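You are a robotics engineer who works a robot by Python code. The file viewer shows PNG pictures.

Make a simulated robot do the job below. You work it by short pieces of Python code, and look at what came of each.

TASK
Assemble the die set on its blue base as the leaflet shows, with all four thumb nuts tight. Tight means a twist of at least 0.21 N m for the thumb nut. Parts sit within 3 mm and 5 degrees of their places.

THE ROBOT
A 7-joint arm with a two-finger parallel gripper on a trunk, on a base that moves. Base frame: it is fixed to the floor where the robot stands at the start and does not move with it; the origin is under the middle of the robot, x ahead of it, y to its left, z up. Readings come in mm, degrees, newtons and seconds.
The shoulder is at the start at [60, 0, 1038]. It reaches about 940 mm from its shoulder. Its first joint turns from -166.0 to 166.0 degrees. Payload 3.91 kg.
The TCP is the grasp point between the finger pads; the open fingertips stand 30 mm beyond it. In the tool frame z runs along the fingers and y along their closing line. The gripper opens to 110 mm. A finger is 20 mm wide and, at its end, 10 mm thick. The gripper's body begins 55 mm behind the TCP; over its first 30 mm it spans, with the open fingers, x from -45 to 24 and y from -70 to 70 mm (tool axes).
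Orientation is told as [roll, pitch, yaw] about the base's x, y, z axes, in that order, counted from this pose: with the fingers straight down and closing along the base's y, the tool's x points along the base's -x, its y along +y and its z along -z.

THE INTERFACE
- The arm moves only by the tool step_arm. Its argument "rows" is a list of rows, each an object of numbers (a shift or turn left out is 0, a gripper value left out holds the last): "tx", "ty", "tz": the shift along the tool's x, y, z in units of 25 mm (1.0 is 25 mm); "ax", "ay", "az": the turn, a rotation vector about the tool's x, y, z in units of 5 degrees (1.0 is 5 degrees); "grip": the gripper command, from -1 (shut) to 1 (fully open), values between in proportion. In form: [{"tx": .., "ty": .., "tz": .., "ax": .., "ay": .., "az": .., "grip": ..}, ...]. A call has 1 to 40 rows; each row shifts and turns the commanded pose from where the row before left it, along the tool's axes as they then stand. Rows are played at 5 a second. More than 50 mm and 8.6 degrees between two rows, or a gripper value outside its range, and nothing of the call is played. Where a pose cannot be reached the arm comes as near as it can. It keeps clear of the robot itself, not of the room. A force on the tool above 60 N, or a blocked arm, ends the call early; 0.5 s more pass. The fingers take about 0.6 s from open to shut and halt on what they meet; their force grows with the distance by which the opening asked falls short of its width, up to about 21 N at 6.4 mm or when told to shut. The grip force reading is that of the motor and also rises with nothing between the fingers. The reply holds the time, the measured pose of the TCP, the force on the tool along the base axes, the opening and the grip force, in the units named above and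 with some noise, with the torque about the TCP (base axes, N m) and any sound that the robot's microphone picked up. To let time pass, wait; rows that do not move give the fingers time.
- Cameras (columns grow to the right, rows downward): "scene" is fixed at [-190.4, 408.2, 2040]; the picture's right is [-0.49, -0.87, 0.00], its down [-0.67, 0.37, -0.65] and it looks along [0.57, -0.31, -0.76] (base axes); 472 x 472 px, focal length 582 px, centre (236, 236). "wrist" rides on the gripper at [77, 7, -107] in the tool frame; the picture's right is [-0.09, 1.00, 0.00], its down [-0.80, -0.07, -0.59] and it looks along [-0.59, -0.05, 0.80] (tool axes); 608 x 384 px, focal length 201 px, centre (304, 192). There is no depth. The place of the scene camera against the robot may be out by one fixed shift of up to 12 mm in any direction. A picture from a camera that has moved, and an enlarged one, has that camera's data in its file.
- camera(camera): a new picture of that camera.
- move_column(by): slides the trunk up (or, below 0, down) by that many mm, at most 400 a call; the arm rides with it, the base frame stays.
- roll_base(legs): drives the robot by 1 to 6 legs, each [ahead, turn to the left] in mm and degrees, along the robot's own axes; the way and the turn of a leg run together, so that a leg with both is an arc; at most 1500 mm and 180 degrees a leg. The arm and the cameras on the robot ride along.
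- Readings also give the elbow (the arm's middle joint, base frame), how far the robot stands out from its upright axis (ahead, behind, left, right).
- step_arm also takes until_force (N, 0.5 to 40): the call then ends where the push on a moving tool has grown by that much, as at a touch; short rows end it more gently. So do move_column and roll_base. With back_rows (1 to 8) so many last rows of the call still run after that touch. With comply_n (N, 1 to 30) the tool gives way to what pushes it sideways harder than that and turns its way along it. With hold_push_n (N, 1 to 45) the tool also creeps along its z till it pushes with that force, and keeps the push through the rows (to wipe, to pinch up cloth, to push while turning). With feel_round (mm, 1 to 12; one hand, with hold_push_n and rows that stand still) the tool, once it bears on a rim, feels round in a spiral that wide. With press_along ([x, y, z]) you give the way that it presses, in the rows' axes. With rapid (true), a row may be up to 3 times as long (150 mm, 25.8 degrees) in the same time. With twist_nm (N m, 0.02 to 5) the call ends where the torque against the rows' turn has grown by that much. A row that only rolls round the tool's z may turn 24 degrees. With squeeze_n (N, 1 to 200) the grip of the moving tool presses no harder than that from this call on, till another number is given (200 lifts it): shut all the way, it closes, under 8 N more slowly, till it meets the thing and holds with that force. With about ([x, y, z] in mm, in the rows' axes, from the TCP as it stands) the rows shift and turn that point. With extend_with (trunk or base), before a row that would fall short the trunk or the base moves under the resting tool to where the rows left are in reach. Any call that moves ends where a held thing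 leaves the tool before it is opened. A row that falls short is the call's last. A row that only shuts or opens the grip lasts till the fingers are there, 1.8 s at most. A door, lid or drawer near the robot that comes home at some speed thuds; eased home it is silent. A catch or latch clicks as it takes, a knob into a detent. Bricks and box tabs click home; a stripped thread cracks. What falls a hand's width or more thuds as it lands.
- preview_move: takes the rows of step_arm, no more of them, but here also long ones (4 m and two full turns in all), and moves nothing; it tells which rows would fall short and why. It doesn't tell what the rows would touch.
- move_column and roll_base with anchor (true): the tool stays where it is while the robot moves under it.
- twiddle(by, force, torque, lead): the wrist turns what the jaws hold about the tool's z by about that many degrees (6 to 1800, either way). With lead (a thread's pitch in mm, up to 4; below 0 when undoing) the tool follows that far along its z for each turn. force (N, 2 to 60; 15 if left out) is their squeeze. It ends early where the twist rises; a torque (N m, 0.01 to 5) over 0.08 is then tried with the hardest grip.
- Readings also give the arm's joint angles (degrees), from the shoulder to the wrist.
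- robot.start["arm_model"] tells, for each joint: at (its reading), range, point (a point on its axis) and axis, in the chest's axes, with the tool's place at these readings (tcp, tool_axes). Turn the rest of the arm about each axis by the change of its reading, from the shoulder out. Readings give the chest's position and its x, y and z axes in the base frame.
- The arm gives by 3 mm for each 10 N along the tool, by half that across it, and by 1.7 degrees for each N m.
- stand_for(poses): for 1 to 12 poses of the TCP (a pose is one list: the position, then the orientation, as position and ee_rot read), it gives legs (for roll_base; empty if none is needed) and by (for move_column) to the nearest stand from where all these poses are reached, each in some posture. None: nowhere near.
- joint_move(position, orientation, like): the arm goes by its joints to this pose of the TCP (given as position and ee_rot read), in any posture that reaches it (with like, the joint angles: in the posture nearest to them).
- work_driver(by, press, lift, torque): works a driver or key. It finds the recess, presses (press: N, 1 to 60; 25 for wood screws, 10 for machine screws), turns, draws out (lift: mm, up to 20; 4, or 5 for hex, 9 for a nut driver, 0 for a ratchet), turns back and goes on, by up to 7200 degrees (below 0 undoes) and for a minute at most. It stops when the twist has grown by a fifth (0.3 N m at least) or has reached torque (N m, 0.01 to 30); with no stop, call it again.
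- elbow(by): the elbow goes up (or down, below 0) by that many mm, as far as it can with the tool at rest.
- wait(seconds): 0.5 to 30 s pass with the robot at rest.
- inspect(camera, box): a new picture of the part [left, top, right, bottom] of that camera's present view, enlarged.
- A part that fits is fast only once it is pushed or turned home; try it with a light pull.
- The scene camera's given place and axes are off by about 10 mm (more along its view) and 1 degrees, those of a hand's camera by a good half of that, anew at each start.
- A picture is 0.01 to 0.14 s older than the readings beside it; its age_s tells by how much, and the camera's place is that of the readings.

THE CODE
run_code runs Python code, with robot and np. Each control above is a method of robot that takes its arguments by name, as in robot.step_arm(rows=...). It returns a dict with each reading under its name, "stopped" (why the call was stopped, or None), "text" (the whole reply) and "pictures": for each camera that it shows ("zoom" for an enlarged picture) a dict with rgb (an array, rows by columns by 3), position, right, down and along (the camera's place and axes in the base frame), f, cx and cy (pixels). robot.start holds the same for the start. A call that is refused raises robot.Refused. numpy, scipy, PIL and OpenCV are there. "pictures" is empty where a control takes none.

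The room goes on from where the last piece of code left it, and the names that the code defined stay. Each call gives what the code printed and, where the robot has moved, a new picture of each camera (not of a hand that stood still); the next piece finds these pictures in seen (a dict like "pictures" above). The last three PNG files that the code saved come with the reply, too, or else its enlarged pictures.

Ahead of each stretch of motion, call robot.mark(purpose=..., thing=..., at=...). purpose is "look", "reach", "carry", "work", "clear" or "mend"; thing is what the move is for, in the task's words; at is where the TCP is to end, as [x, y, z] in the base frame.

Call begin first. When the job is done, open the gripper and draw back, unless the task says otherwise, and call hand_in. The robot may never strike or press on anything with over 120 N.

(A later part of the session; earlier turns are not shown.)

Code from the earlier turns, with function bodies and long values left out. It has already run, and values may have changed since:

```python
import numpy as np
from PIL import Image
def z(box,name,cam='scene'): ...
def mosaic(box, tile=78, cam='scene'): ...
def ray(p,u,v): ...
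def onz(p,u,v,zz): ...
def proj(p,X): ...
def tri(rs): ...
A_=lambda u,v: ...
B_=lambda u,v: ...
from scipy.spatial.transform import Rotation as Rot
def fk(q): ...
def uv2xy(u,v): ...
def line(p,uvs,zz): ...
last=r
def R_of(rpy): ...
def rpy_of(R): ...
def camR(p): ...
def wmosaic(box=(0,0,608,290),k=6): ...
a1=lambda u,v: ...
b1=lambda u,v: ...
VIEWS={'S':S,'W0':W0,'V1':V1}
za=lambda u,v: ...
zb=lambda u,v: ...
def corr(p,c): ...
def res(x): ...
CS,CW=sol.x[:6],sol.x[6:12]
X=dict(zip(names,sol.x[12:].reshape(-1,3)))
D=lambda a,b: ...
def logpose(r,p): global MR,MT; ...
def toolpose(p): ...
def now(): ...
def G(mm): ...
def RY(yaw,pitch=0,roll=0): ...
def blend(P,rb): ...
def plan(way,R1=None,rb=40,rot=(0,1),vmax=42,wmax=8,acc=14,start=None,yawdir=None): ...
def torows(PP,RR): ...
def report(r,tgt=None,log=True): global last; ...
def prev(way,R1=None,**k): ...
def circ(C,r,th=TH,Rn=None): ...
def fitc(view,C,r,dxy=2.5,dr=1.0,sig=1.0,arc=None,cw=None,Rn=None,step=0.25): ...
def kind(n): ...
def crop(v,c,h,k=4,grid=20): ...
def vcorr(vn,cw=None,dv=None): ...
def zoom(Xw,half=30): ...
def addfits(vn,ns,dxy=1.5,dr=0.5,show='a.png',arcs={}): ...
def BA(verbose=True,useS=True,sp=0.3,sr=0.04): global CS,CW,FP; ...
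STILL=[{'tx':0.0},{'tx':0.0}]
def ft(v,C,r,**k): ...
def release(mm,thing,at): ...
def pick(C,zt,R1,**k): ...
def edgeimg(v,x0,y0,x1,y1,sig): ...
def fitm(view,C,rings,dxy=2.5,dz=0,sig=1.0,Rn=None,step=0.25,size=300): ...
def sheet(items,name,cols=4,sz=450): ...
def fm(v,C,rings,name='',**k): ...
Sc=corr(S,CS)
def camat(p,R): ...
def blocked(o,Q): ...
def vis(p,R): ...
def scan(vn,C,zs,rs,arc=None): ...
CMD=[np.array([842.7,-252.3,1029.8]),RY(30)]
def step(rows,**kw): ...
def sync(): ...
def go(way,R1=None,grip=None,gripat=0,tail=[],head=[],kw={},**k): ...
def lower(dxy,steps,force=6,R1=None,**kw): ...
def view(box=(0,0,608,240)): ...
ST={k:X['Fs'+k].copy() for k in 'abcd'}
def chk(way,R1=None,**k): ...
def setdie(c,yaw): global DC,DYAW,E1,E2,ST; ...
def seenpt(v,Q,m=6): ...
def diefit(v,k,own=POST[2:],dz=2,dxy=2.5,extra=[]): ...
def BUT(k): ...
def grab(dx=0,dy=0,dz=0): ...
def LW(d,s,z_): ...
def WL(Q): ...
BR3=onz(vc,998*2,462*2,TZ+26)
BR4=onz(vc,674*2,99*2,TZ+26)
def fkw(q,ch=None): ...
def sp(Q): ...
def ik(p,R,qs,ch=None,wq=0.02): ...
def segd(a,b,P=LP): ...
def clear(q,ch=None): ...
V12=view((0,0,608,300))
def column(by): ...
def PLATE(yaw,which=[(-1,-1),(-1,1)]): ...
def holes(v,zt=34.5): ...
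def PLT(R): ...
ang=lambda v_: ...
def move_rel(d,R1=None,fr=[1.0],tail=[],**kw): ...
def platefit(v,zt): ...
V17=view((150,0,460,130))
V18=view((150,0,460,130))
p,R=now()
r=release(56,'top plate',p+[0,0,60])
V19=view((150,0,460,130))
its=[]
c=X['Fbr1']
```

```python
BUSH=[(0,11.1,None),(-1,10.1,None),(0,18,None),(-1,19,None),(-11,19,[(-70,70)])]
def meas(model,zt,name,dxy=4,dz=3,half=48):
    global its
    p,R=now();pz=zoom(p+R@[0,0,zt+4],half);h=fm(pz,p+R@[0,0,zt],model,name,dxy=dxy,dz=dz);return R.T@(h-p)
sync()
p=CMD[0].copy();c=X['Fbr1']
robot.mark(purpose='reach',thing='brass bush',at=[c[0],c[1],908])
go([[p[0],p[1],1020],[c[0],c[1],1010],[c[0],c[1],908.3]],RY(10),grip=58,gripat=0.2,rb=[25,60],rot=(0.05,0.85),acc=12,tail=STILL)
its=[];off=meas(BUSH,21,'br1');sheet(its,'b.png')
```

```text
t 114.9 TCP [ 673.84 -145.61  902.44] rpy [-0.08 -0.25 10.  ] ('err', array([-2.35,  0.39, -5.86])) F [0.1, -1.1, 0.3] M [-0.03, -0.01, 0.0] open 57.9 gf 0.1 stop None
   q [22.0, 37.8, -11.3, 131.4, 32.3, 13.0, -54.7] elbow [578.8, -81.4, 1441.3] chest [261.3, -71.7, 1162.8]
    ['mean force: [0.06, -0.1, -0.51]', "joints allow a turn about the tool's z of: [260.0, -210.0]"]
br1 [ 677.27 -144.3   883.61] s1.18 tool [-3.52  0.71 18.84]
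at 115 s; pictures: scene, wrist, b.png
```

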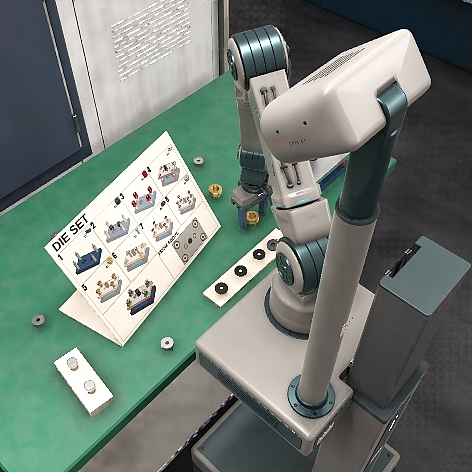

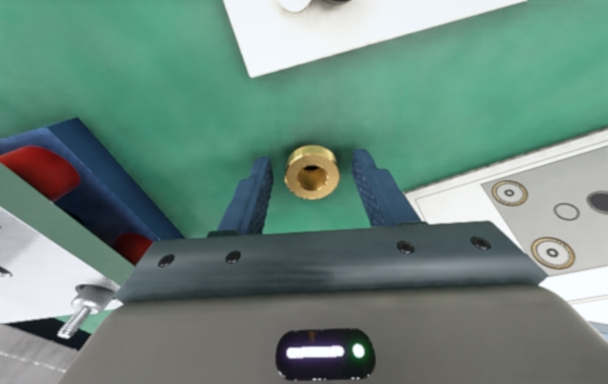

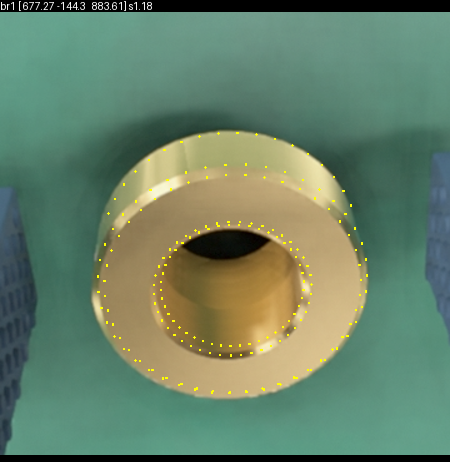

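```python
its=[];off=meas(BUSH,15,'br1',dz=4);sheet(its,'b.png');print(CMD[0],now()[0])
```

```text
br1 [ 676.14 -144.97  886.73] s2.05 tool [-2.3   0.25 15.72]
[ 673.80842752 -145.59880801  902.48081211] [ 673.84065983 -145.60566646  902.43543286]
at 115 s; pictures: b.png
```

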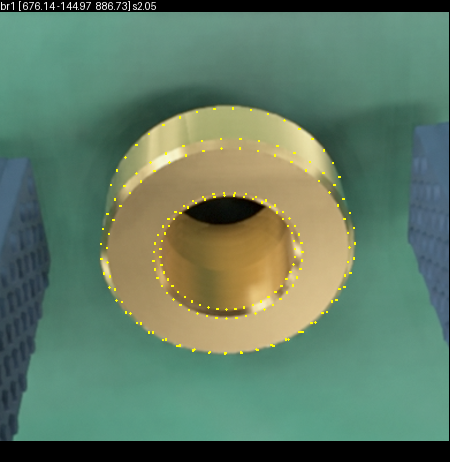

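```python
BUSH=[(0,11.1,None),(-1,10.1,None),(0,18,None),(-1,19,None),(-11.6,19,[(-70,70)])]
OWN=[(-18,9.95,[(-90,90)]),(-16,7.9,[(-80,80)]),(-26.8,14.7,[(-100,100)]),(-28.3,13.2,[(-80,80)])]
grab(off[0],off[1],-5.3)
if 34<last['opening']<40:
    p=CMD[0].copy();s=ST['b']
    robot.mark(purpose='carry',thing='brass bush',at=[s[0],s[1],961])
    go([[p[0],p[1],1035],[s[0],s[1],1035],[s[0],s[1],1012]],RY(18),rb=[60,20],tail=STILL,acc=12)
    V20=view();p,R=now();its=[]
    h=fm(V20,p+R@[0,0,21],BUSH,'held',dxy=3,dz=3)
    t=fm(V20,ST['b'],OWN[:2],'post',dxy=4)
    t3=fm(V20,ST['b'],OWN[2:],'hole',dxy=4)
    t2=diefit(V20,'b',own=OWN,dxy=4,dz=3)
    sheet(its,'b.png')
```

```text
t 115.9 TCP [ 676.61 -144.41  908.34] rpy [-0.15 -0.37  9.84]  F [-0.2, 0.6, -0.5] M [0.01, 0.0, 0.0] open 37.3 gf 21.1 stop None
   q [20.8, 37.0, -12.4, 131.2, 31.8, 14.1, -53.8] elbow [574.0, -77.5, 1444.0] chest [261.3, -71.7, 1162.9]
    ["joints allow a turn about the tool's z of: [260.0, -210.0]"]
t 118.6 TCP [ 688.05 -324.56 1013.61] rpy [-0.07 -0.14 18.14] ('err', array([1.21, 0.46, 1.61])) F [-0.1, 0.4, -1.0] M [-0.01, 0.0, 0.01] open 37.3 gf 21.1 stop None
   q [33.4, 31.2, -25.5, 114.5, 21.1, 38.6, -72.6] elbow [531.6, -130.8, 1469.5] chest [261.3, -71.8, 1162.4]
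    ['mean force: [-0.01, -0.01, -1.08]', "joints allow a turn about the tool's z of: [280.0, -170.0]"]
held [ 688.48 -324.1   990.75] s1.86 tool [-0.5   0.33 22.87]
post [ 688.06 -325.43  955.07] s1.81 tool [ 0.39 -0.76 58.55]
hole [ 688.48 -325.5   955.07] s2.29 tool [ 2.000e-02 -9.600e-01  5.855e+01]
die b via cd [ 688.71 -325.39  954.07] s2.23 tool [-0.23 -0.92 59.55]
at 119 s; pictures: scene, wrist, b.png
```

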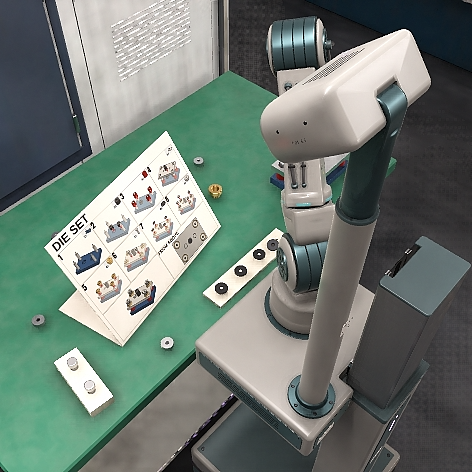

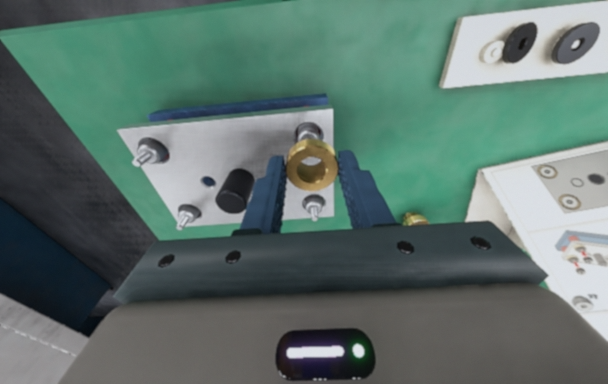

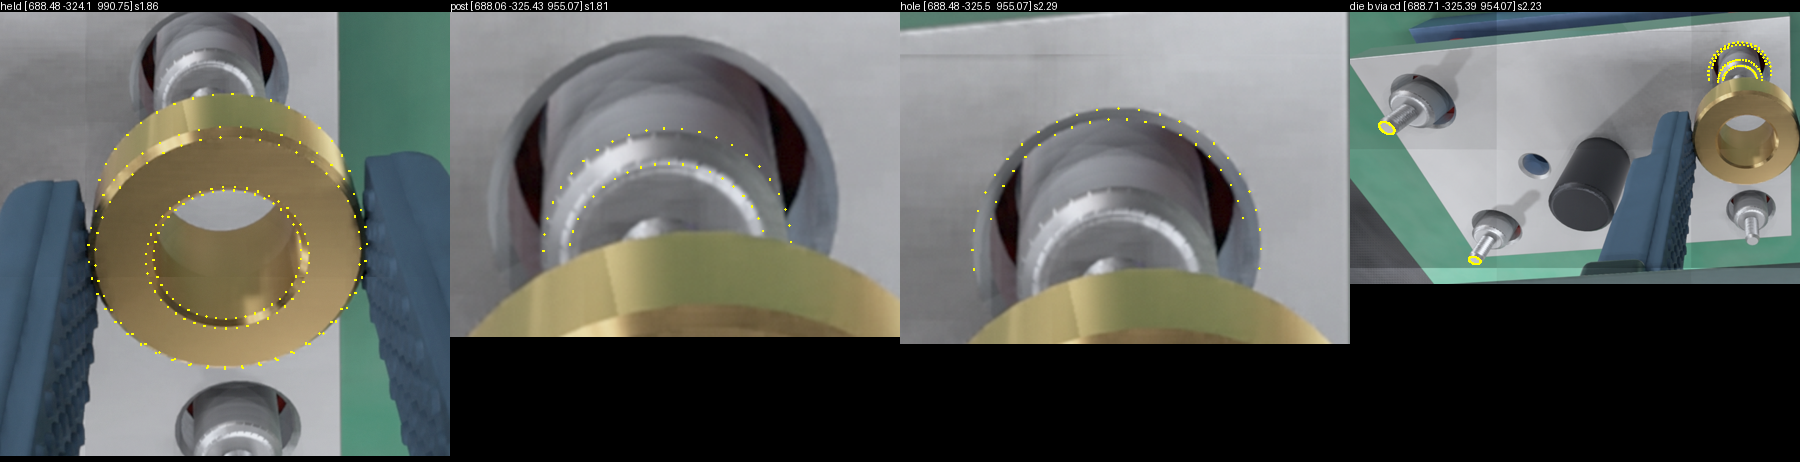

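```python
def seat(h,t,ztop,force=12,slow=(),extra=4):
    """lower the held part whose top is at h till its top should be at t_z+ztop"""
    D_=h[2]-(t[2]+ztop);steps=[];s=0
    while s<D_+extra:
        near=min([abs(s+2-(D_-a)) for a in slow]+[99])
        d=2 if s>D_-5 else 3 if near<4.5 else 5
        steps.append(d);s+=d
    p0=now()[0];p,R=lower(t-h,steps,force=force);print('went down',round(p0[2]-p[2],1),'of',round(D_,1));return D_-(p0[2]-p[2])
rest=seat(h,t2,-14.8,slow=(25.8,15))
its=[];p,R=now();pz=zoom(p+R@[0,0,25],48);Image.fromarray(pz['rgb']).save('a.png')
```

```text
t 121.8 TCP [ 688.3  -325.72  961.04] rpy [-0.12 -0.3  18.02]  F [-0.2, 0.8, 11.7] M [0.04, 0.05, 0.01] open 37.3 gf 21.7 stop None
   q [36.9, 37.2, -21.3, 114.8, 24.6, 32.1, -75.6] elbow [556.7, -153.3, 1445.8] chest [259.3, -73.2, 1162.7]
    ["joints allow a turn about the tool's z of: [280.0, -170.0]"]
went down 52.6 of 51.5
at 122 s; pictures: scene, wrist, a.png
```

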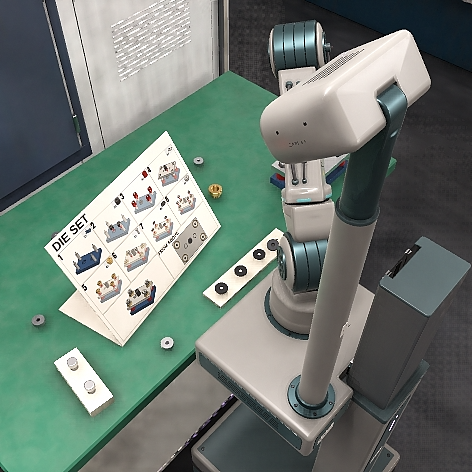

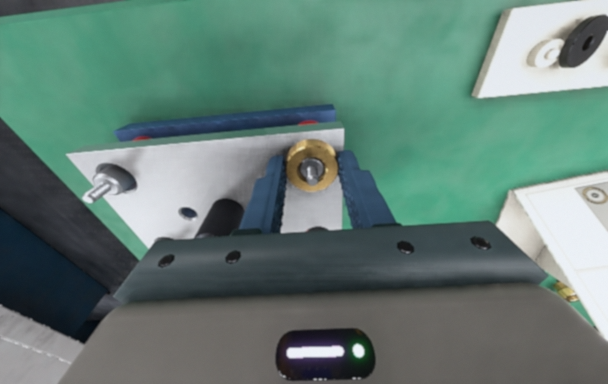

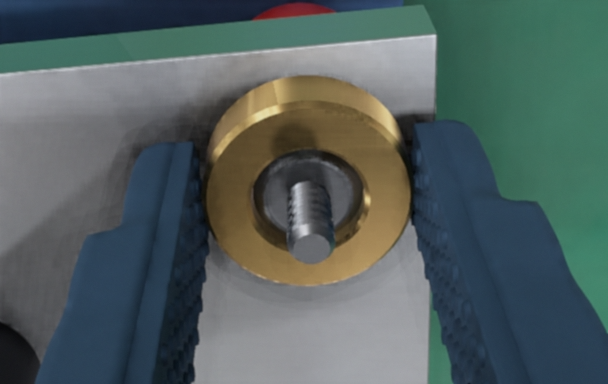

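```python
def letgo(mm,thing,up=0):
    p=CMD[0].copy();robot.mark(purpose='clear',thing=thing,at=[float(p[0]),float(p[1]),float(p[2]+40)])
    r=step([dict(tz=-up/25,grip=G(mm))] if up else [dict(grip=G(mm))]);print('open',r['opening'],r['wrist_force']);return r
letgo(58,'brass bush',up=3.5)
p=CMD[0].copy();c=X['Fbr2']
robot.mark(purpose='reach',thing='brass bush',at=[c[0],c[1],908])
go([[p[0],p[1],1015],[c[0],c[1],1005],[c[0],c[1],908.3]],RY(18),rb=[25,55],acc=12,tail=STILL)
its=[];off=meas(BUSH,21,'br2',dz=5);sheet(its,'b.png')
```

```text
open 58.4 [0.0, -0.2, -0.7]
t 125.7 TCP [ 811.24 -109.19  908.98] rpy [ 0.05  0.02 17.93] ('err', array([-1.08, -0.04,  0.68])) F [-0.1, 0.4, 0.8] M [0.0, -0.02, -0.01] open 58.4 gf 0.0 stop None
   q [9.3, 47.0, -19.0, 106.5, 27.6, 31.0, -46.9] elbow [620.0, -22.2, 1397.3] chest [260.3, -72.2, 1164.7]
    ['mean force: [-0.02, -0.22, -0.15]', "joints allow a turn about the tool's z of: [250.0, -200.0]"]
br2 [ 813.86 -109.28  886.23] s2.15 tool [-2.48 -0.91 22.75]
at 126 s; pictures: scene, wrist, b.png
```

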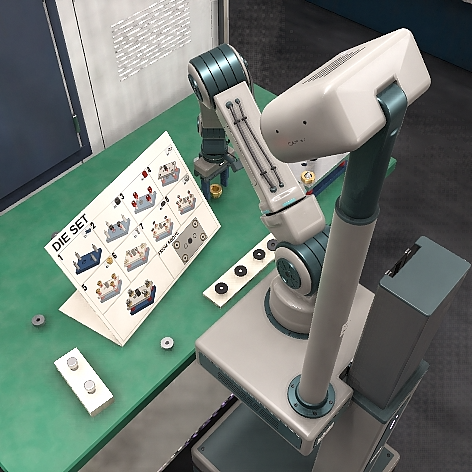

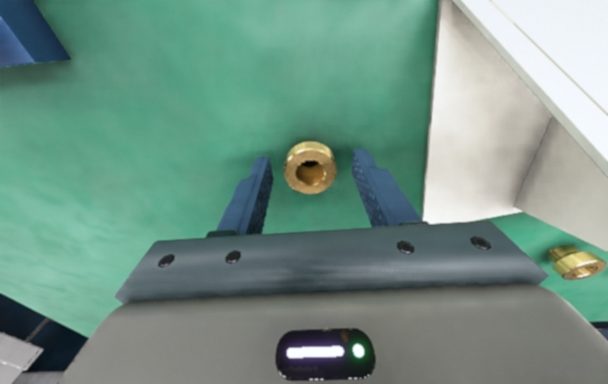

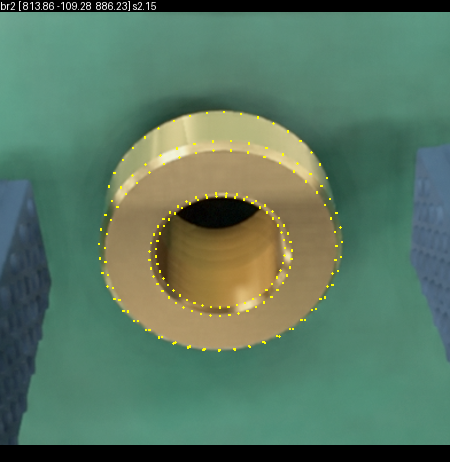

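```python
def hover_bush(k,way,R1,**kk):
    global its,h,t2
    s=ST[k];robot.mark(purpose='carry',thing='brass bush',at=[s[0],s[1],961])
    go(way+[[s[0],s[1],1012]],R1,tail=STILL,acc=12,**kk)
    v=view();p,R=now();its=[]
    h=fm(v,p+R@[0,0,21.5],BUSH,'held',dxy=3,dz=3)
    t2=diefit(v,k,own=OWN,dxy=4,dz=3)
    fm(v,t2,OWN[:2],'post',dxy=2);fm(v,t2,OWN[2:],'hole',dxy=2)
    sheet(its,'b.png');print('offset',(t2-h).round(2));return v
grab(off[0],off[1],off[2]-21.7)
if 34<last['opening']<40:
    p=CMD[0].copy();s=ST['d']
    V21=hover_bush('d',[[p[0],p[1],1035],[s[0],s[1],1035]],RY(18),rb=[55,20])
```

```text
t 126.8 TCP [ 814.23 -107.41  907.73] rpy [ 0.02 -0.08 17.93]  F [-0.1, 0.0, 0.3] M [0.06, -0.04, -0.03] open 37.1 gf 21.2 stop None
   q [9.3, 47.4, -19.0, 105.9, 27.6, 31.3, -46.6] elbow [622.7, -25.4, 1395.6] chest [260.3, -72.2, 1164.7]
    ["joints allow a turn about the tool's z of: [250.0, -200.0]"]
t 130.3 TCP [ 817.89 -447.62 1010.31] rpy [ 1.000e-02 -5.000e-02  1.792e+01] ('err', array([ 1.96, -1.25, -1.69])) F [0.3, 0.1, -0.8] M [-0.01, -0.05, -0.01] open 37.1 gf 21.2 stop None
   q [42.2, 53.4, -24.9, 71.9, 23.1, 59.6, -69.9] elbow [610.1, -205.1, 1365.0] chest [261.8, -73.8, 1162.5]
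    ['mean force: [-0.02, 0.53, -0.87]', "joints allow a turn about the tool's z of: [260.0, -140.0]"]
held [ 817.93 -447.3   988.46] s1.90 tool [-0.11  0.29 21.85]
die d via ac [ 817.55 -447.85  954.77] s2.12 tool [ 0.45 -0.12 55.53]
post [ 817.33 -447.68  954.77] s1.86 tool [ 0.61  0.11 55.53]
hole [ 817.95 -447.6   954.77] s2.26 tool [-1.000e-02 -1.000e-02  5.553e+01]
offset [ -0.38  -0.55 -33.68]
at 130 s; pictures: scene, wrist, b.png
```

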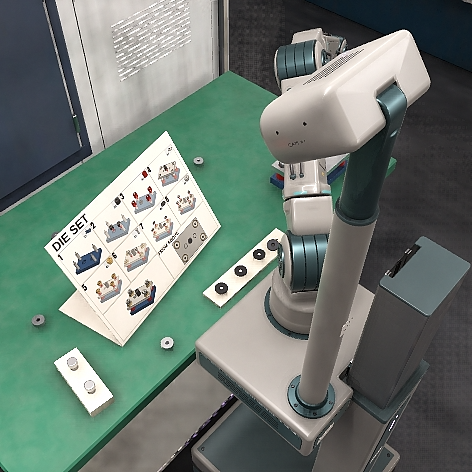

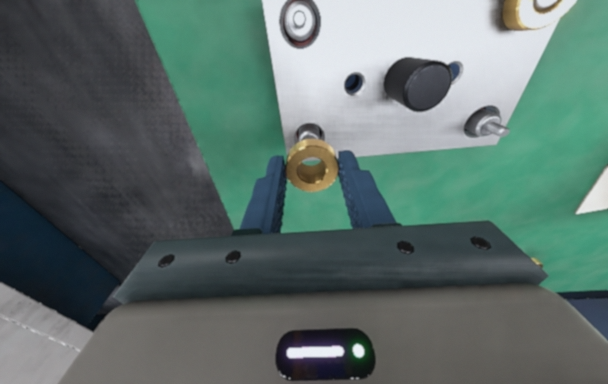

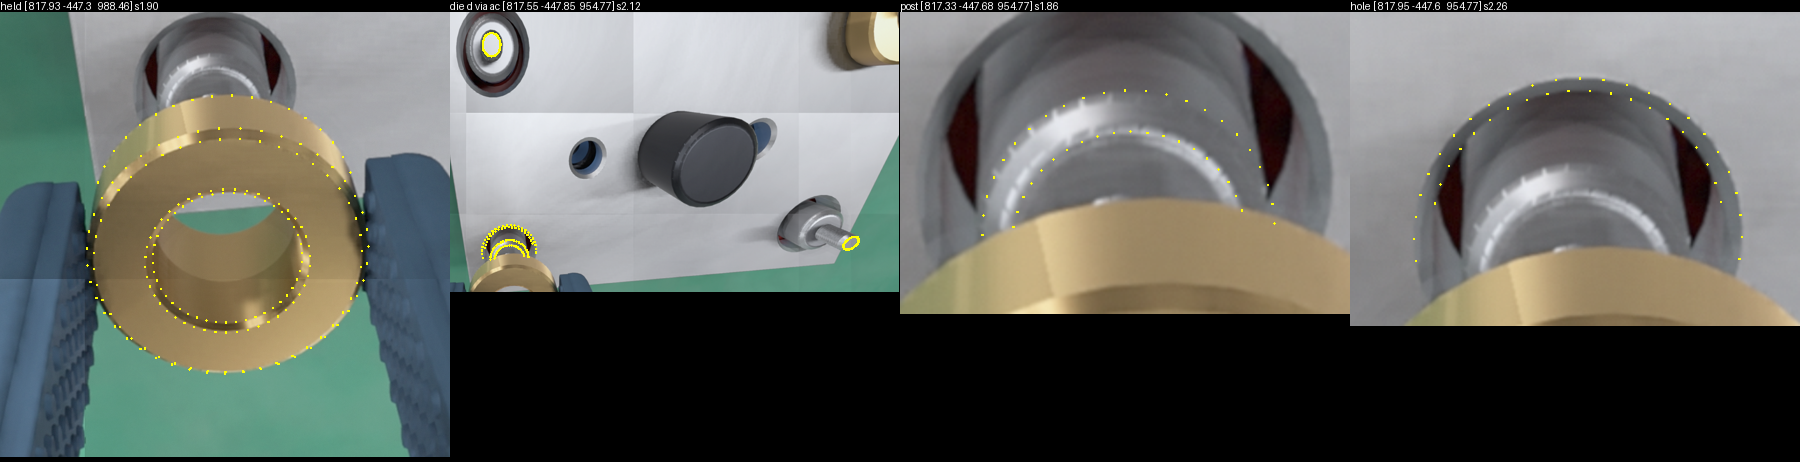

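```python
rest=seat(h,t2,-14.8,slow=(25.8,15),force=10,extra=5)
p,R=now();pz=zoom(p+R@[0,0,25],48);Image.fromarray(pz['rgb']).save('a.png')
def simclear(way,R1,ch=None,**k):
    PP,RR,fi=plan(way,R1,start=tuple(CMD),**k);q=np.array(last['joint angles']);m={}
    for p,R in zip(PP,RR):
        q,e=ik(p,R,q,ch);c=clear(q,ch)
        c['fing']=min(segd(p+R@[0,s*35,30],p+R@[0,s*45,-55])[0] for s in(-1,1)).round(0).item()
        c['body']=min(segd(p+R@[x,-62,z_],p+R@[x,62,z_])[0] for x in(-45,24) for z_ in(-55,-90,-120)).round(0).item()
        for a,b in c.items(): m[a]=min(m.get(a,999),b)
    print(m,q.round(0),round(e,2))
p=CMD[0].copy()
way=[[p[0],p[1],1020],[BR4[0],BR4[1],1040],[BR4[0],BR4[1],908.3]]
simclear(way,RY(25),rb=[25,60]);chk(way,RY(25),rb=[25,60])
```

```text
t 134.1 TCP [ 816.67 -446.01  960.48] rpy [-1.000e-02 -1.100e-01  1.801e+01]  F [1.3, 0.5, 1.1] M [-0.02, -0.07, 0.01] open 37.1 gf 21.2 stop stopped in row 15: the force on the tool changed by as much as was asked; the commanded pose now lies on the row's line, as far along as the tool got
   q [43.1, 57.2, -23.1, 72.6, 23.9, 54.8, -70.6] elbow [620.0, -215.0, 1337.9] chest [261.6, -73.6, 1162.4]
    ["joints allow a turn about the tool's z of: [260.0, -140.0]", "stopped in row 15: the force on the tool changed by as much as was asked; the commanded pose now lies on the row's line, as far along as the tool got"]
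went down 49.8 of 48.5
{'fore': 81.0, 'fore2': 110.0, 'upper': 181.0, 'hand': 140.0, 'cam': 77.0, 'fing': 115.0, 'body': 81.0} [  0.  70. -21.  53.  23.  60. -27.] 0.0
19 rows every row is in reach
at 134 s; pictures: scene, wrist, a.png
```

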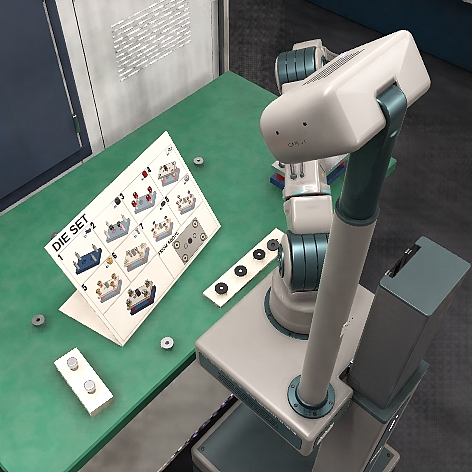

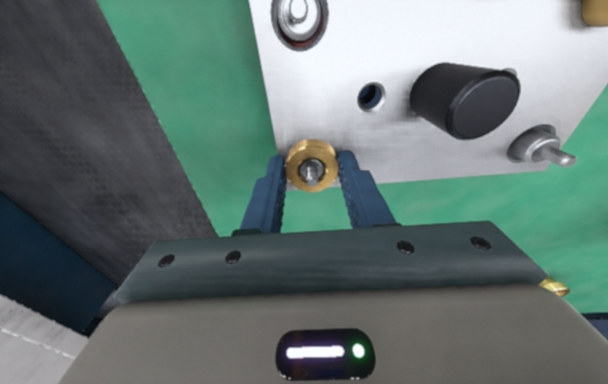

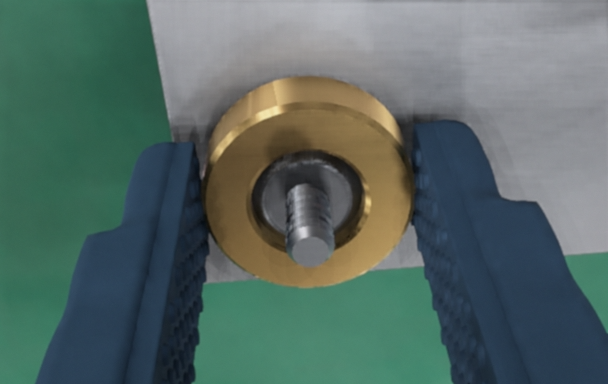

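```python
letgo(58,'brass bush')
robot.mark(purpose='reach',thing='brass bush',at=[BR4[0],BR4[1],908])
go(way,RY(35),rb=[25,60],rot=(0.1,0.7),acc=12,tail=STILL)
its=[];off=meas(BUSH,21,'br4',dz=5,dxy=5);sheet(its,'b.png')
```

```text
open 58.3 [0.5, 0.4, -0.1]
t 139.3 TCP [995.26  45.92 907.83] rpy [-1.000e-02  8.000e-02  3.471e+01] ('err', array([ 0.61, -0.29, -0.47])) F [-0.5, -0.4, -0.7] M [-0.03, -0.03, -0.03] open 58.3 gf 0.0 stop None
   q [1.4, 69.7, -18.2, 53.5, 19.9, 59.4, -35.3] elbow [678.3, 38.8, 1263.4] chest [262.9, -73.5, 1163.5]
    ['mean force: [-0.17, -0.16, -0.26]', "joints allow a turn about the tool's z of: [220.0, -160.0]"]
br4 [993.83  45.79 886.53] s2.15 tool [ 1.22  0.72 21.29]
at 139 s; pictures: scene, wrist, b.png
```

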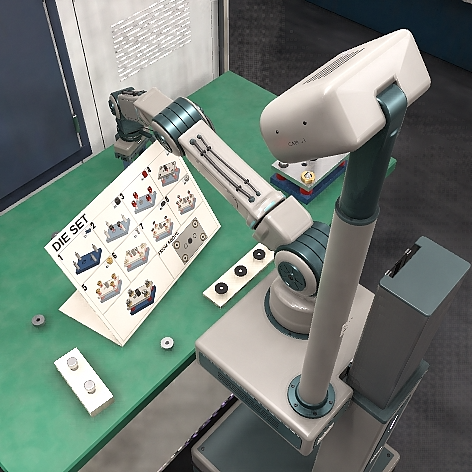

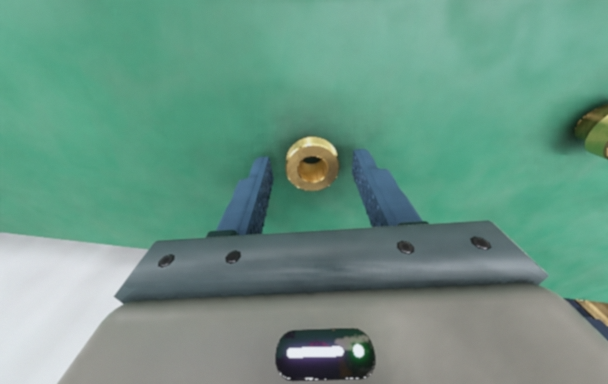

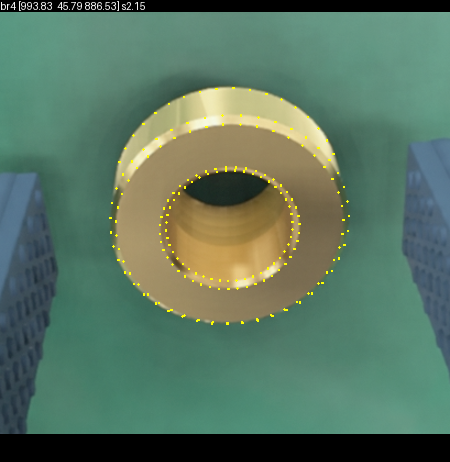

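```python
grab(off[0],off[1],off[2]-21.5)
if 34<last['opening']<40:
    p=CMD[0].copy();s=ST['c']
    way=[[p[0],p[1],1045],[s[0],s[1],1037]]
    simclear(way,RY(25),rb=[55],rot=(0.45,0.95))
    V22=hover_bush('c',way,RY(25),rb=[55,20],rot=(0.45,0.95))
```

```text
t 140.4 TCP [993.74  48.26 908.67] rpy [-0.13  0.09 35.14]  F [0.6, -0.5, 2.2] M [-0.01, 0.03, 0.01] open 37.4 gf 20.8 stop None
   q [1.3, 69.3, -18.1, 54.2, 19.7, 59.0, -35.8] elbow [672.1, 36.1, 1266.7] chest [262.7, -73.6, 1163.5]
    ["joints allow a turn about the tool's z of: [220.0, -160.0]"]
{'fore': 82.0, 'fore2': 113.0, 'upper': 185.0, 'hand': 128.0, 'cam': 84.0, 'fing': 94.0, 'body': 63.0} [ 48.  45. -24.  83.  20.  56. -84.] 0.0
t 145.1 TCP [ 734.78 -472.21 1011.92] rpy [ 4.000e-02 -2.000e-02  2.504e+01] ('err', array([-1.48,  0.77, -0.08])) F [0.1, -0.2, -1.0] M [0.01, 0.01, -0.01] open 37.4 gf 21.0 stop None
   q [48.4, 46.6, -22.6, 84.1, 20.3, 53.3, -84.1] elbow [570.8, -219.5, 1399.1] chest [261.0, -74.6, 1162.7]
    ['mean force: [0.47, 0.32, -1.31]', "joints allow a turn about the tool's z of: [280.0, -140.0]"]
held [ 734.44 -472.05  988.86] s1.85 tool [ 0.25  0.27 23.06]
die c via b [ 736.15 -472.38  953.92] s1.75 tool [-1.15 -0.77 57.99]
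post [ 735.62 -472.06  953.92] s1.54 tool [-0.8  -0.25 57.99]
hole [ 736.27 -472.33  953.92] s1.94 tool [-1.28 -0.77 57.99]
offset [  1.7   -0.33 -34.93]
at 145 s; pictures: scene, wrist, b.png
```

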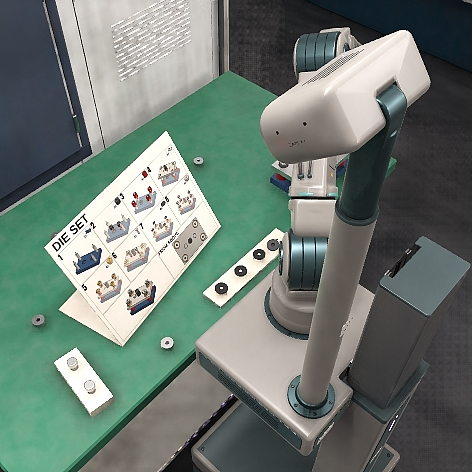

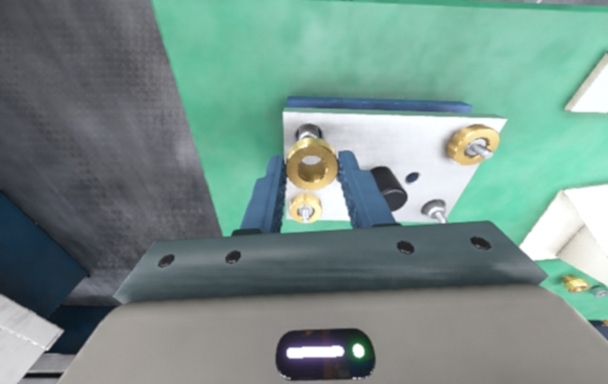

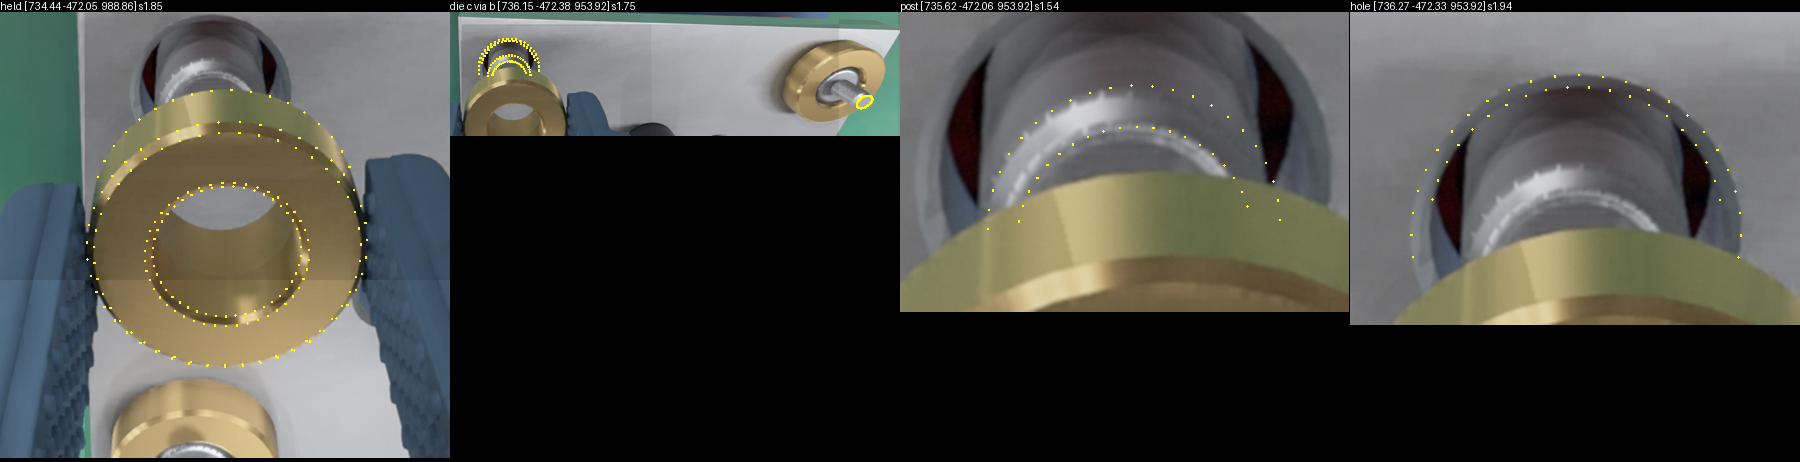

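```python
rest=seat(h,t2,-14.8,slow=(25.8,15),force=10,extra=6)
p,R=now();pz=zoom(p+R@[0,0,25],48);Image.fromarray(pz['rgb']).save('a.png')
p=CMD[0].copy()
way=[[p[0],p[1],1035],LW(245,-45,1105),[BR3[0],BR3[1],1090],[BR3[0],BR3[1],908.3]]
kk=dict(rb=[30,90,55],rot=(0.08,0.72))
simclear(way,RY(88),**kk);chk(way,RY(88),**kk)
```

```text
t 148.9 TCP [ 737.72 -473.54  962.35] rpy [-0.15 -0.03 25.11]  F [-0.1, 0.2, 0.9] M [0.0, 0.01, 0.06] open 37.4 gf 20.8 stop stopped in row 16: the force on the tool changed by as much as was asked; the commanded pose now lies on the row's line, as far along as the tool got
   q [48.7, 51.3, -22.0, 84.4, 22.9, 48.7, -85.7] elbow [583.0, -232.9, 1373.3] chest [260.9, -74.3, 1162.4]
    ["joints allow a turn about the tool's z of: [280.0, -140.0]", "stopped in row 16: the force on the tool changed by as much as was asked; the commanded pose now lies on the row's line, as far along as the tool got"]
went down 49.6 of 49.7
{'fore': 87.0, 'fore2': 162.0, 'upper': 253.0, 'hand': 94.0, 'cam': 81.0, 'fing': 47.0, 'body': 39.0} [-12.  57.  -6.  78.   7.  45. -67.] 0.0
26 rows every row is in reach
at 149 s; pictures: scene, wrist, a.png
```

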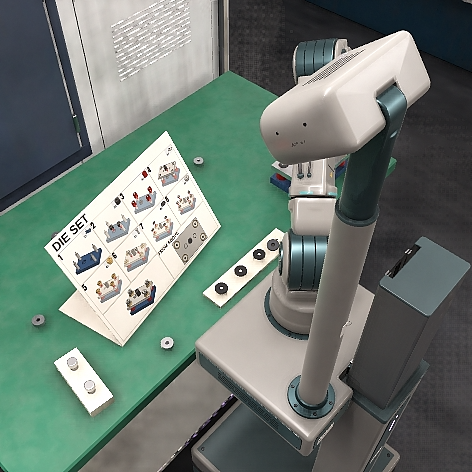

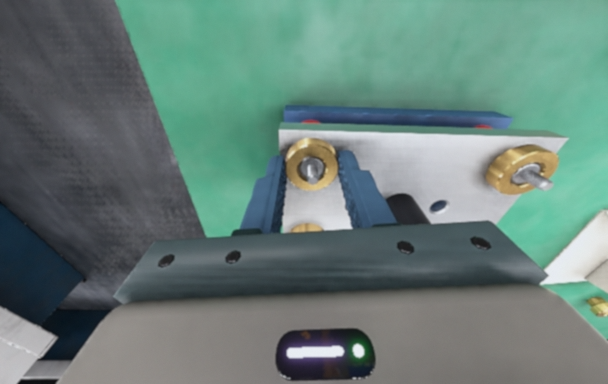

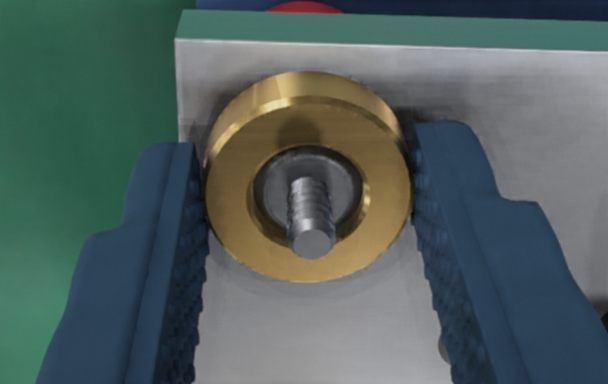

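```python
way=[[p[0],p[1],1035],LW(272,-40,1110),[BR3[0],BR3[1],1095],[BR3[0],BR3[1],908.3]]
simclear(way,RY(88),**kk)
if chk(way,RY(88),**kk):
    letgo(58,'brass bush')
    robot.mark(purpose='reach',thing='brass bush',at=[BR3[0],BR3[1],908])
    go(way,RY(88),acc=12,tail=STILL,**kk)
    its=[];off=meas(BUSH,21,'br3',dz=5,dxy=5);sheet(its,'b.png')
```

```text
{'fore': 87.0, 'fore2': 162.0, 'upper': 253.0, 'hand': 110.0, 'cam': 82.0, 'fing': 63.0, 'body': 50.0} [-12.  57.  -6.  78.   7.  45. -67.] 0.0
26 rows every row is in reach
open 58.4 [0.3, -0.3, -0.5]
t 155.5 TCP [866.84 213.07 907.05] rpy [ 0.32 -0.14 87.89] ('err', array([-0.96,  0.3 , -1.25])) F [-0.1, 0.8, -0.2] M [0.01, 0.03, 0.0] open 58.4 gf 0.0 stop None
   q [-11.5, 57.4, -5.5, 78.4, 6.8, 44.8, -66.5] elbow [617.8, 109.0, 1334.0] chest [260.9, -74.2, 1163.0]
    ['mean force: [-0.35, -0.02, -0.52]', "joints allow a turn about the tool's z of: [270.0, -140.0]"]
br3 [867.15 215.17 887.1 ] s2.24 tool [-2.06 -0.35 19.96]
at 155 s; pictures: scene, wrist, b.png
```

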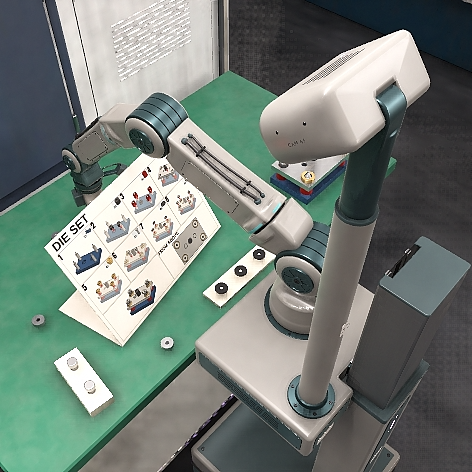

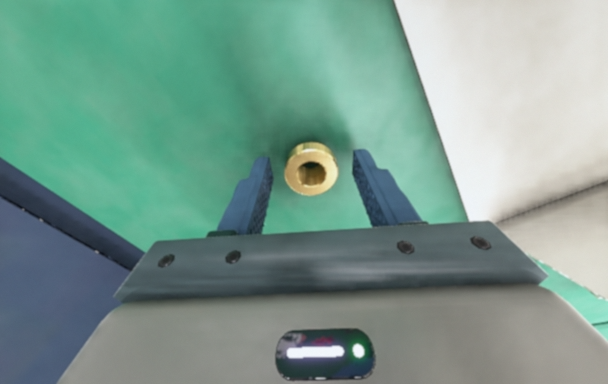

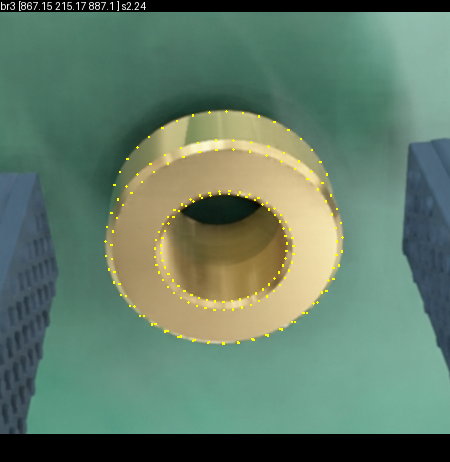

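```python
grab(off[0],off[1],off[2]-21.3)
if 34<last['opening']<40:
    p=CMD[0].copy();s=ST['a']
    way=[[p[0],p[1],1105],LW(268,-40,1110),[s[0],s[1],1050]]
    kk=dict(rb=[50,80,30],rot=(0.45,0.95))
    simclear(way+[[s[0],s[1],1012]],RY(50),**kk)
    V23=hover_bush('a',way,RY(50),**kk)
```

```text
t 156.5 TCP [866.62 214.76 908.39] rpy [4.100e-01 3.000e-02 8.797e+01]  F [-1.4, -0.1, 0.1] M [0.01, 0.04, 0.04] open 37.3 gf 20.8 stop None
   q [-11.6, 57.4, -5.5, 78.1, 6.8, 45.2, -66.3] elbow [615.2, 110.4, 1338.5] chest [260.9, -74.2, 1163.1]
    ["joints allow a turn about the tool's z of: [270.0, -140.0]"]
{'fore': 88.0, 'fore2': 162.0, 'upper': 253.0, 'hand': 101.0, 'cam': 82.0, 'fing': 56.0, 'body': 33.0} [ 33.  36. -18. 103.  15.  43. -91.] 0.0
t 161.4 TCP [ 767.16 -299.47 1012.62] rpy [ 0.16  0.12 49.94] ('err', array([ 0.65, -1.06,  0.62])) F [0.0, 0.4, -1.6] M [0.0, 0.01, -0.03] open 37.3 gf 20.8 stop None
   q [32.4, 36.3, -18.5, 102.7, 15.6, 43.7, -91.1] elbow [562.2, -130.4, 1447.8] chest [261.0, -73.2, 1161.7]
    ['mean force: [0.1, -0.2, -1.5]', "joints allow a turn about the tool's z of: [300.0, -140.0]"]
held [ 767.36 -298.63  990.23] s1.89 tool [-0.82  0.32 22.39]
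die a via bd [ 766.47 -298.32  954.72] s2.36 tool [-0.56  1.11 57.91]
post [ 766.35 -298.45  954.72] s1.99 tool [-0.39  1.12 57.91]
hole [ 766.55 -298.22  954.72] s2.30 tool [-0.69  1.12 57.91]
offset [ -0.89   0.31 -35.52]
at 161 s; pictures: scene, wrist, b.png
```

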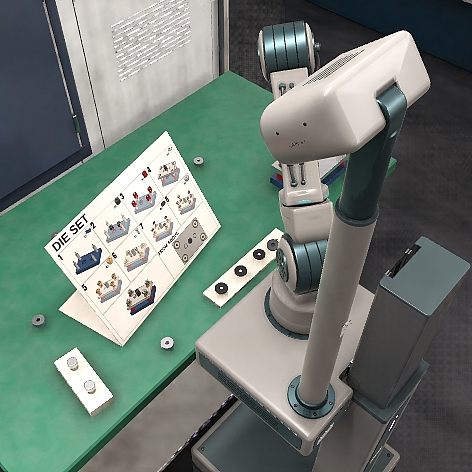

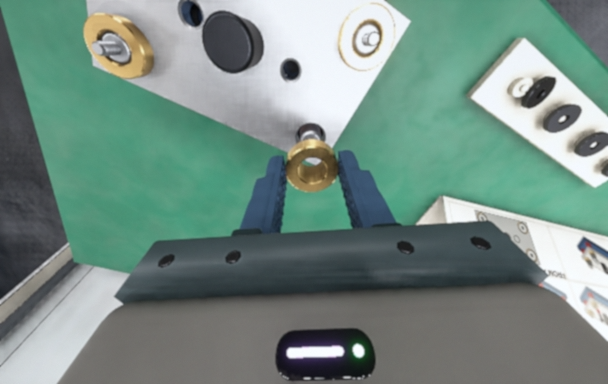

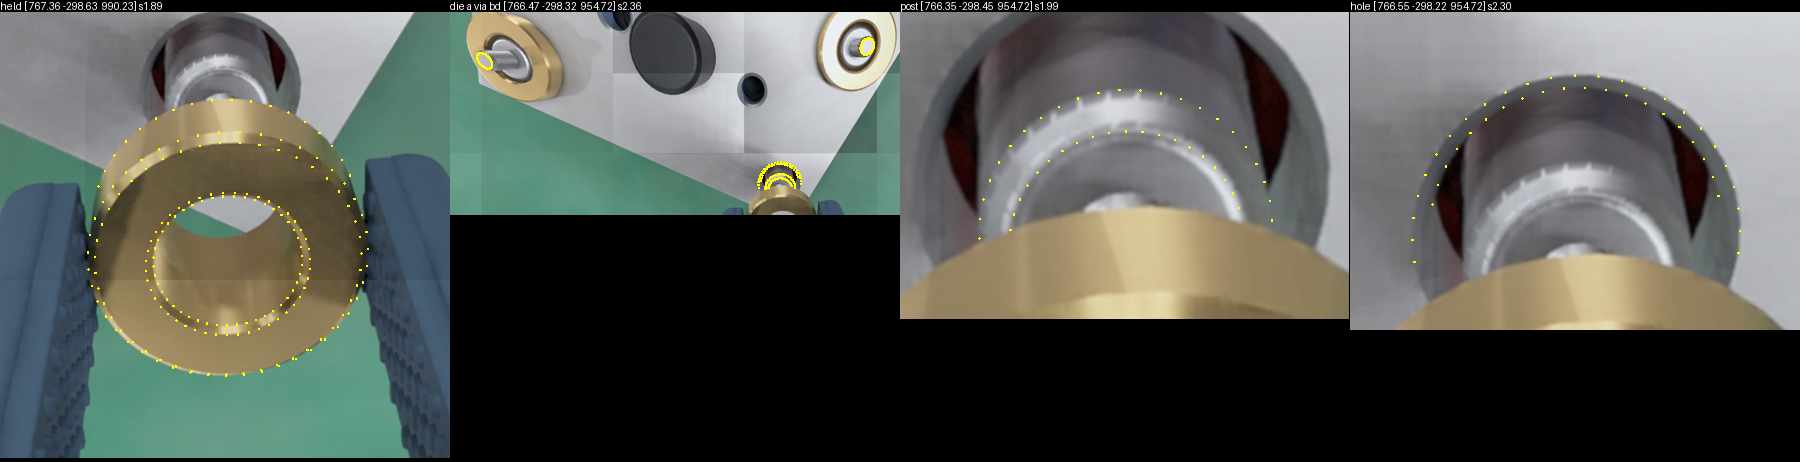

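```python
rest=seat(h,t2,-14.8,slow=(25.8,15),force=10,extra=6)
p,R=now();pz=zoom(p+R@[0,0,25],48);Image.fromarray(pz['rgb']).save('a.png')
vc=corr(V12,CW)
for n,s_,w_ in[('p1',B_(434,1026),(1289,629)),('p2',B_(537,1166),(1394,544)),('blockc',B_(541,1338),(1396,442)),('blockc2',B_(681,1238),(1460,487))]:
    Q,e=tri([ray(Sc,*s_),ray(vc,w_[0]*2,w_[1]*2)]);X[n]=Q;print(n,Q.round(1),np.round(e,1))
for n,s_,w_ in[('blockc',B_(541,1338),(1460,487)),('blockc2',B_(681,1238),(1396,442))]:
    Q,e=tri([ray(Sc,*s_),ray(vc,w_[0]*2,w_[1]*2)]);print(n,Q.round(1),np.round(e,1))
```

```text
t 165.3 TCP [ 766.75 -299.12  961.8 ] rpy [ 0.05  0.08 49.95]  F [0.1, -0.4, 1.1] M [-0.02, -0.07, -0.01] open 37.3 gf 20.6 stop stopped in row 17: the force on the tool changed by as much as was asked; the commanded pose now lies on the row's line, as far along as the tool got
   q [34.3, 41.4, -16.0, 103.7, 17.2, 37.5, -92.4] elbow [582.5, -143.9, 1423.8] chest [261.0, -73.1, 1161.6]
    ["joints allow a turn about the tool's z of: [300.0, -140.0]", "stopped in row 17: the force on the tool changed by as much as was asked; the commanded pose now lies on the row's line, as far along as the tool got"]
went down 50.8 of 50.3
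p1 [485.4 409.8 914. ] [1.1 1.1]
p2 [417.7 396.9 913.6] [0.8 0.8]
blockc [382.6 412.3 845.8] [11.2 11.2]
blockc2 [375.5 369.3 921.2] [10.1 10.1]
blockc [373.3 418.2 885.7] [0. 0.]
blockc2 [383.8 363.4 886.6] [0.7 0.7]
at 165 s; pictures: scene, wrist, a.png
```

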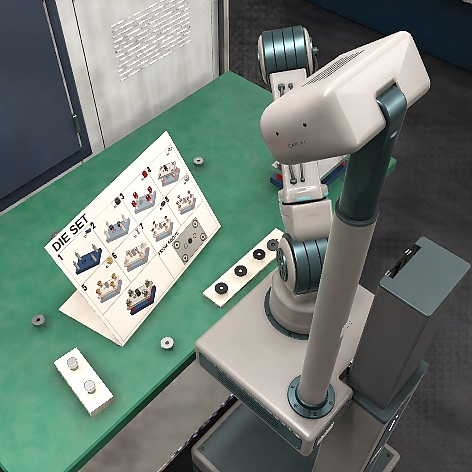

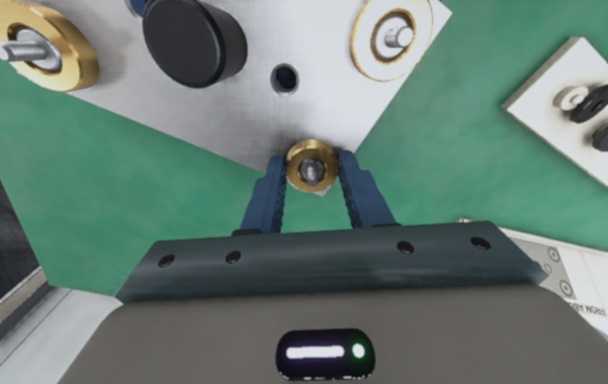

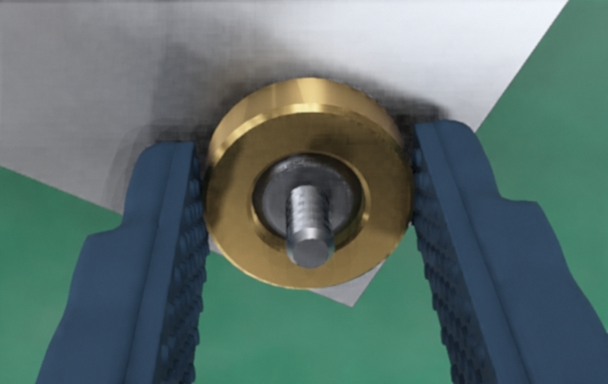

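```python
p=CMD[0].copy();c=X['p1']
way=[[p[0],p[1],1040],[625,-10,1060],[540,215,1060],[c[0],c[1],1040],[c[0],c[1],985]]
kk=dict(rb=[40,140,110,35],rot=(0.1,0.9))
simclear(way,RY(40),**kk)
if chk(way,RY(40),**kk):
    letgo(58,'brass bush')
    robot.mark(purpose='reach',thing='punch',at=[c[0],c[1],936])
    go(way,RY(40),grip=44,gripat=0.2,acc=12,tail=STILL,**kk)
    V24=view();VIEWS['V24']=V24;Image.fromarray(V24['rgb'][:,600:3000]).resize((1600,960)).save('a.png')
```

```text
{'fore': 159.0, 'fore2': 332.0, 'upper': 412.0, 'hand': 100.0, 'cam': 166.0, 'fing': 45.0, 'body': 42.0} [-52.  36.   1. 107.  -1.  37.  31.] 0.0
24 rows every row is in reach
open 58.1 [-0.5, 0.7, 0.2]
t 171.2 TCP [484.08 407.92 986.23] rpy [ 0.19 -0.17 40.32] ('err', array([-1.33, -1.84,  1.23])) F [-0.2, 1.0, 0.4] M [0.0, 0.01, 0.01] open 44.2 gf 0.0 stop None
   q [-51.4, 35.5, 1.4, 107.7, -1.2, 36.6, 31.0] elbow [409.5, 180.7, 1449.5] chest [261.0, -72.8, 1161.9]
    ['mean force: [-0.26, -0.14, -0.33]', "joints allow a turn about the tool's z of: [190.0, -250.0]"]
at 171 s; pictures: scene, wrist, a.png
```

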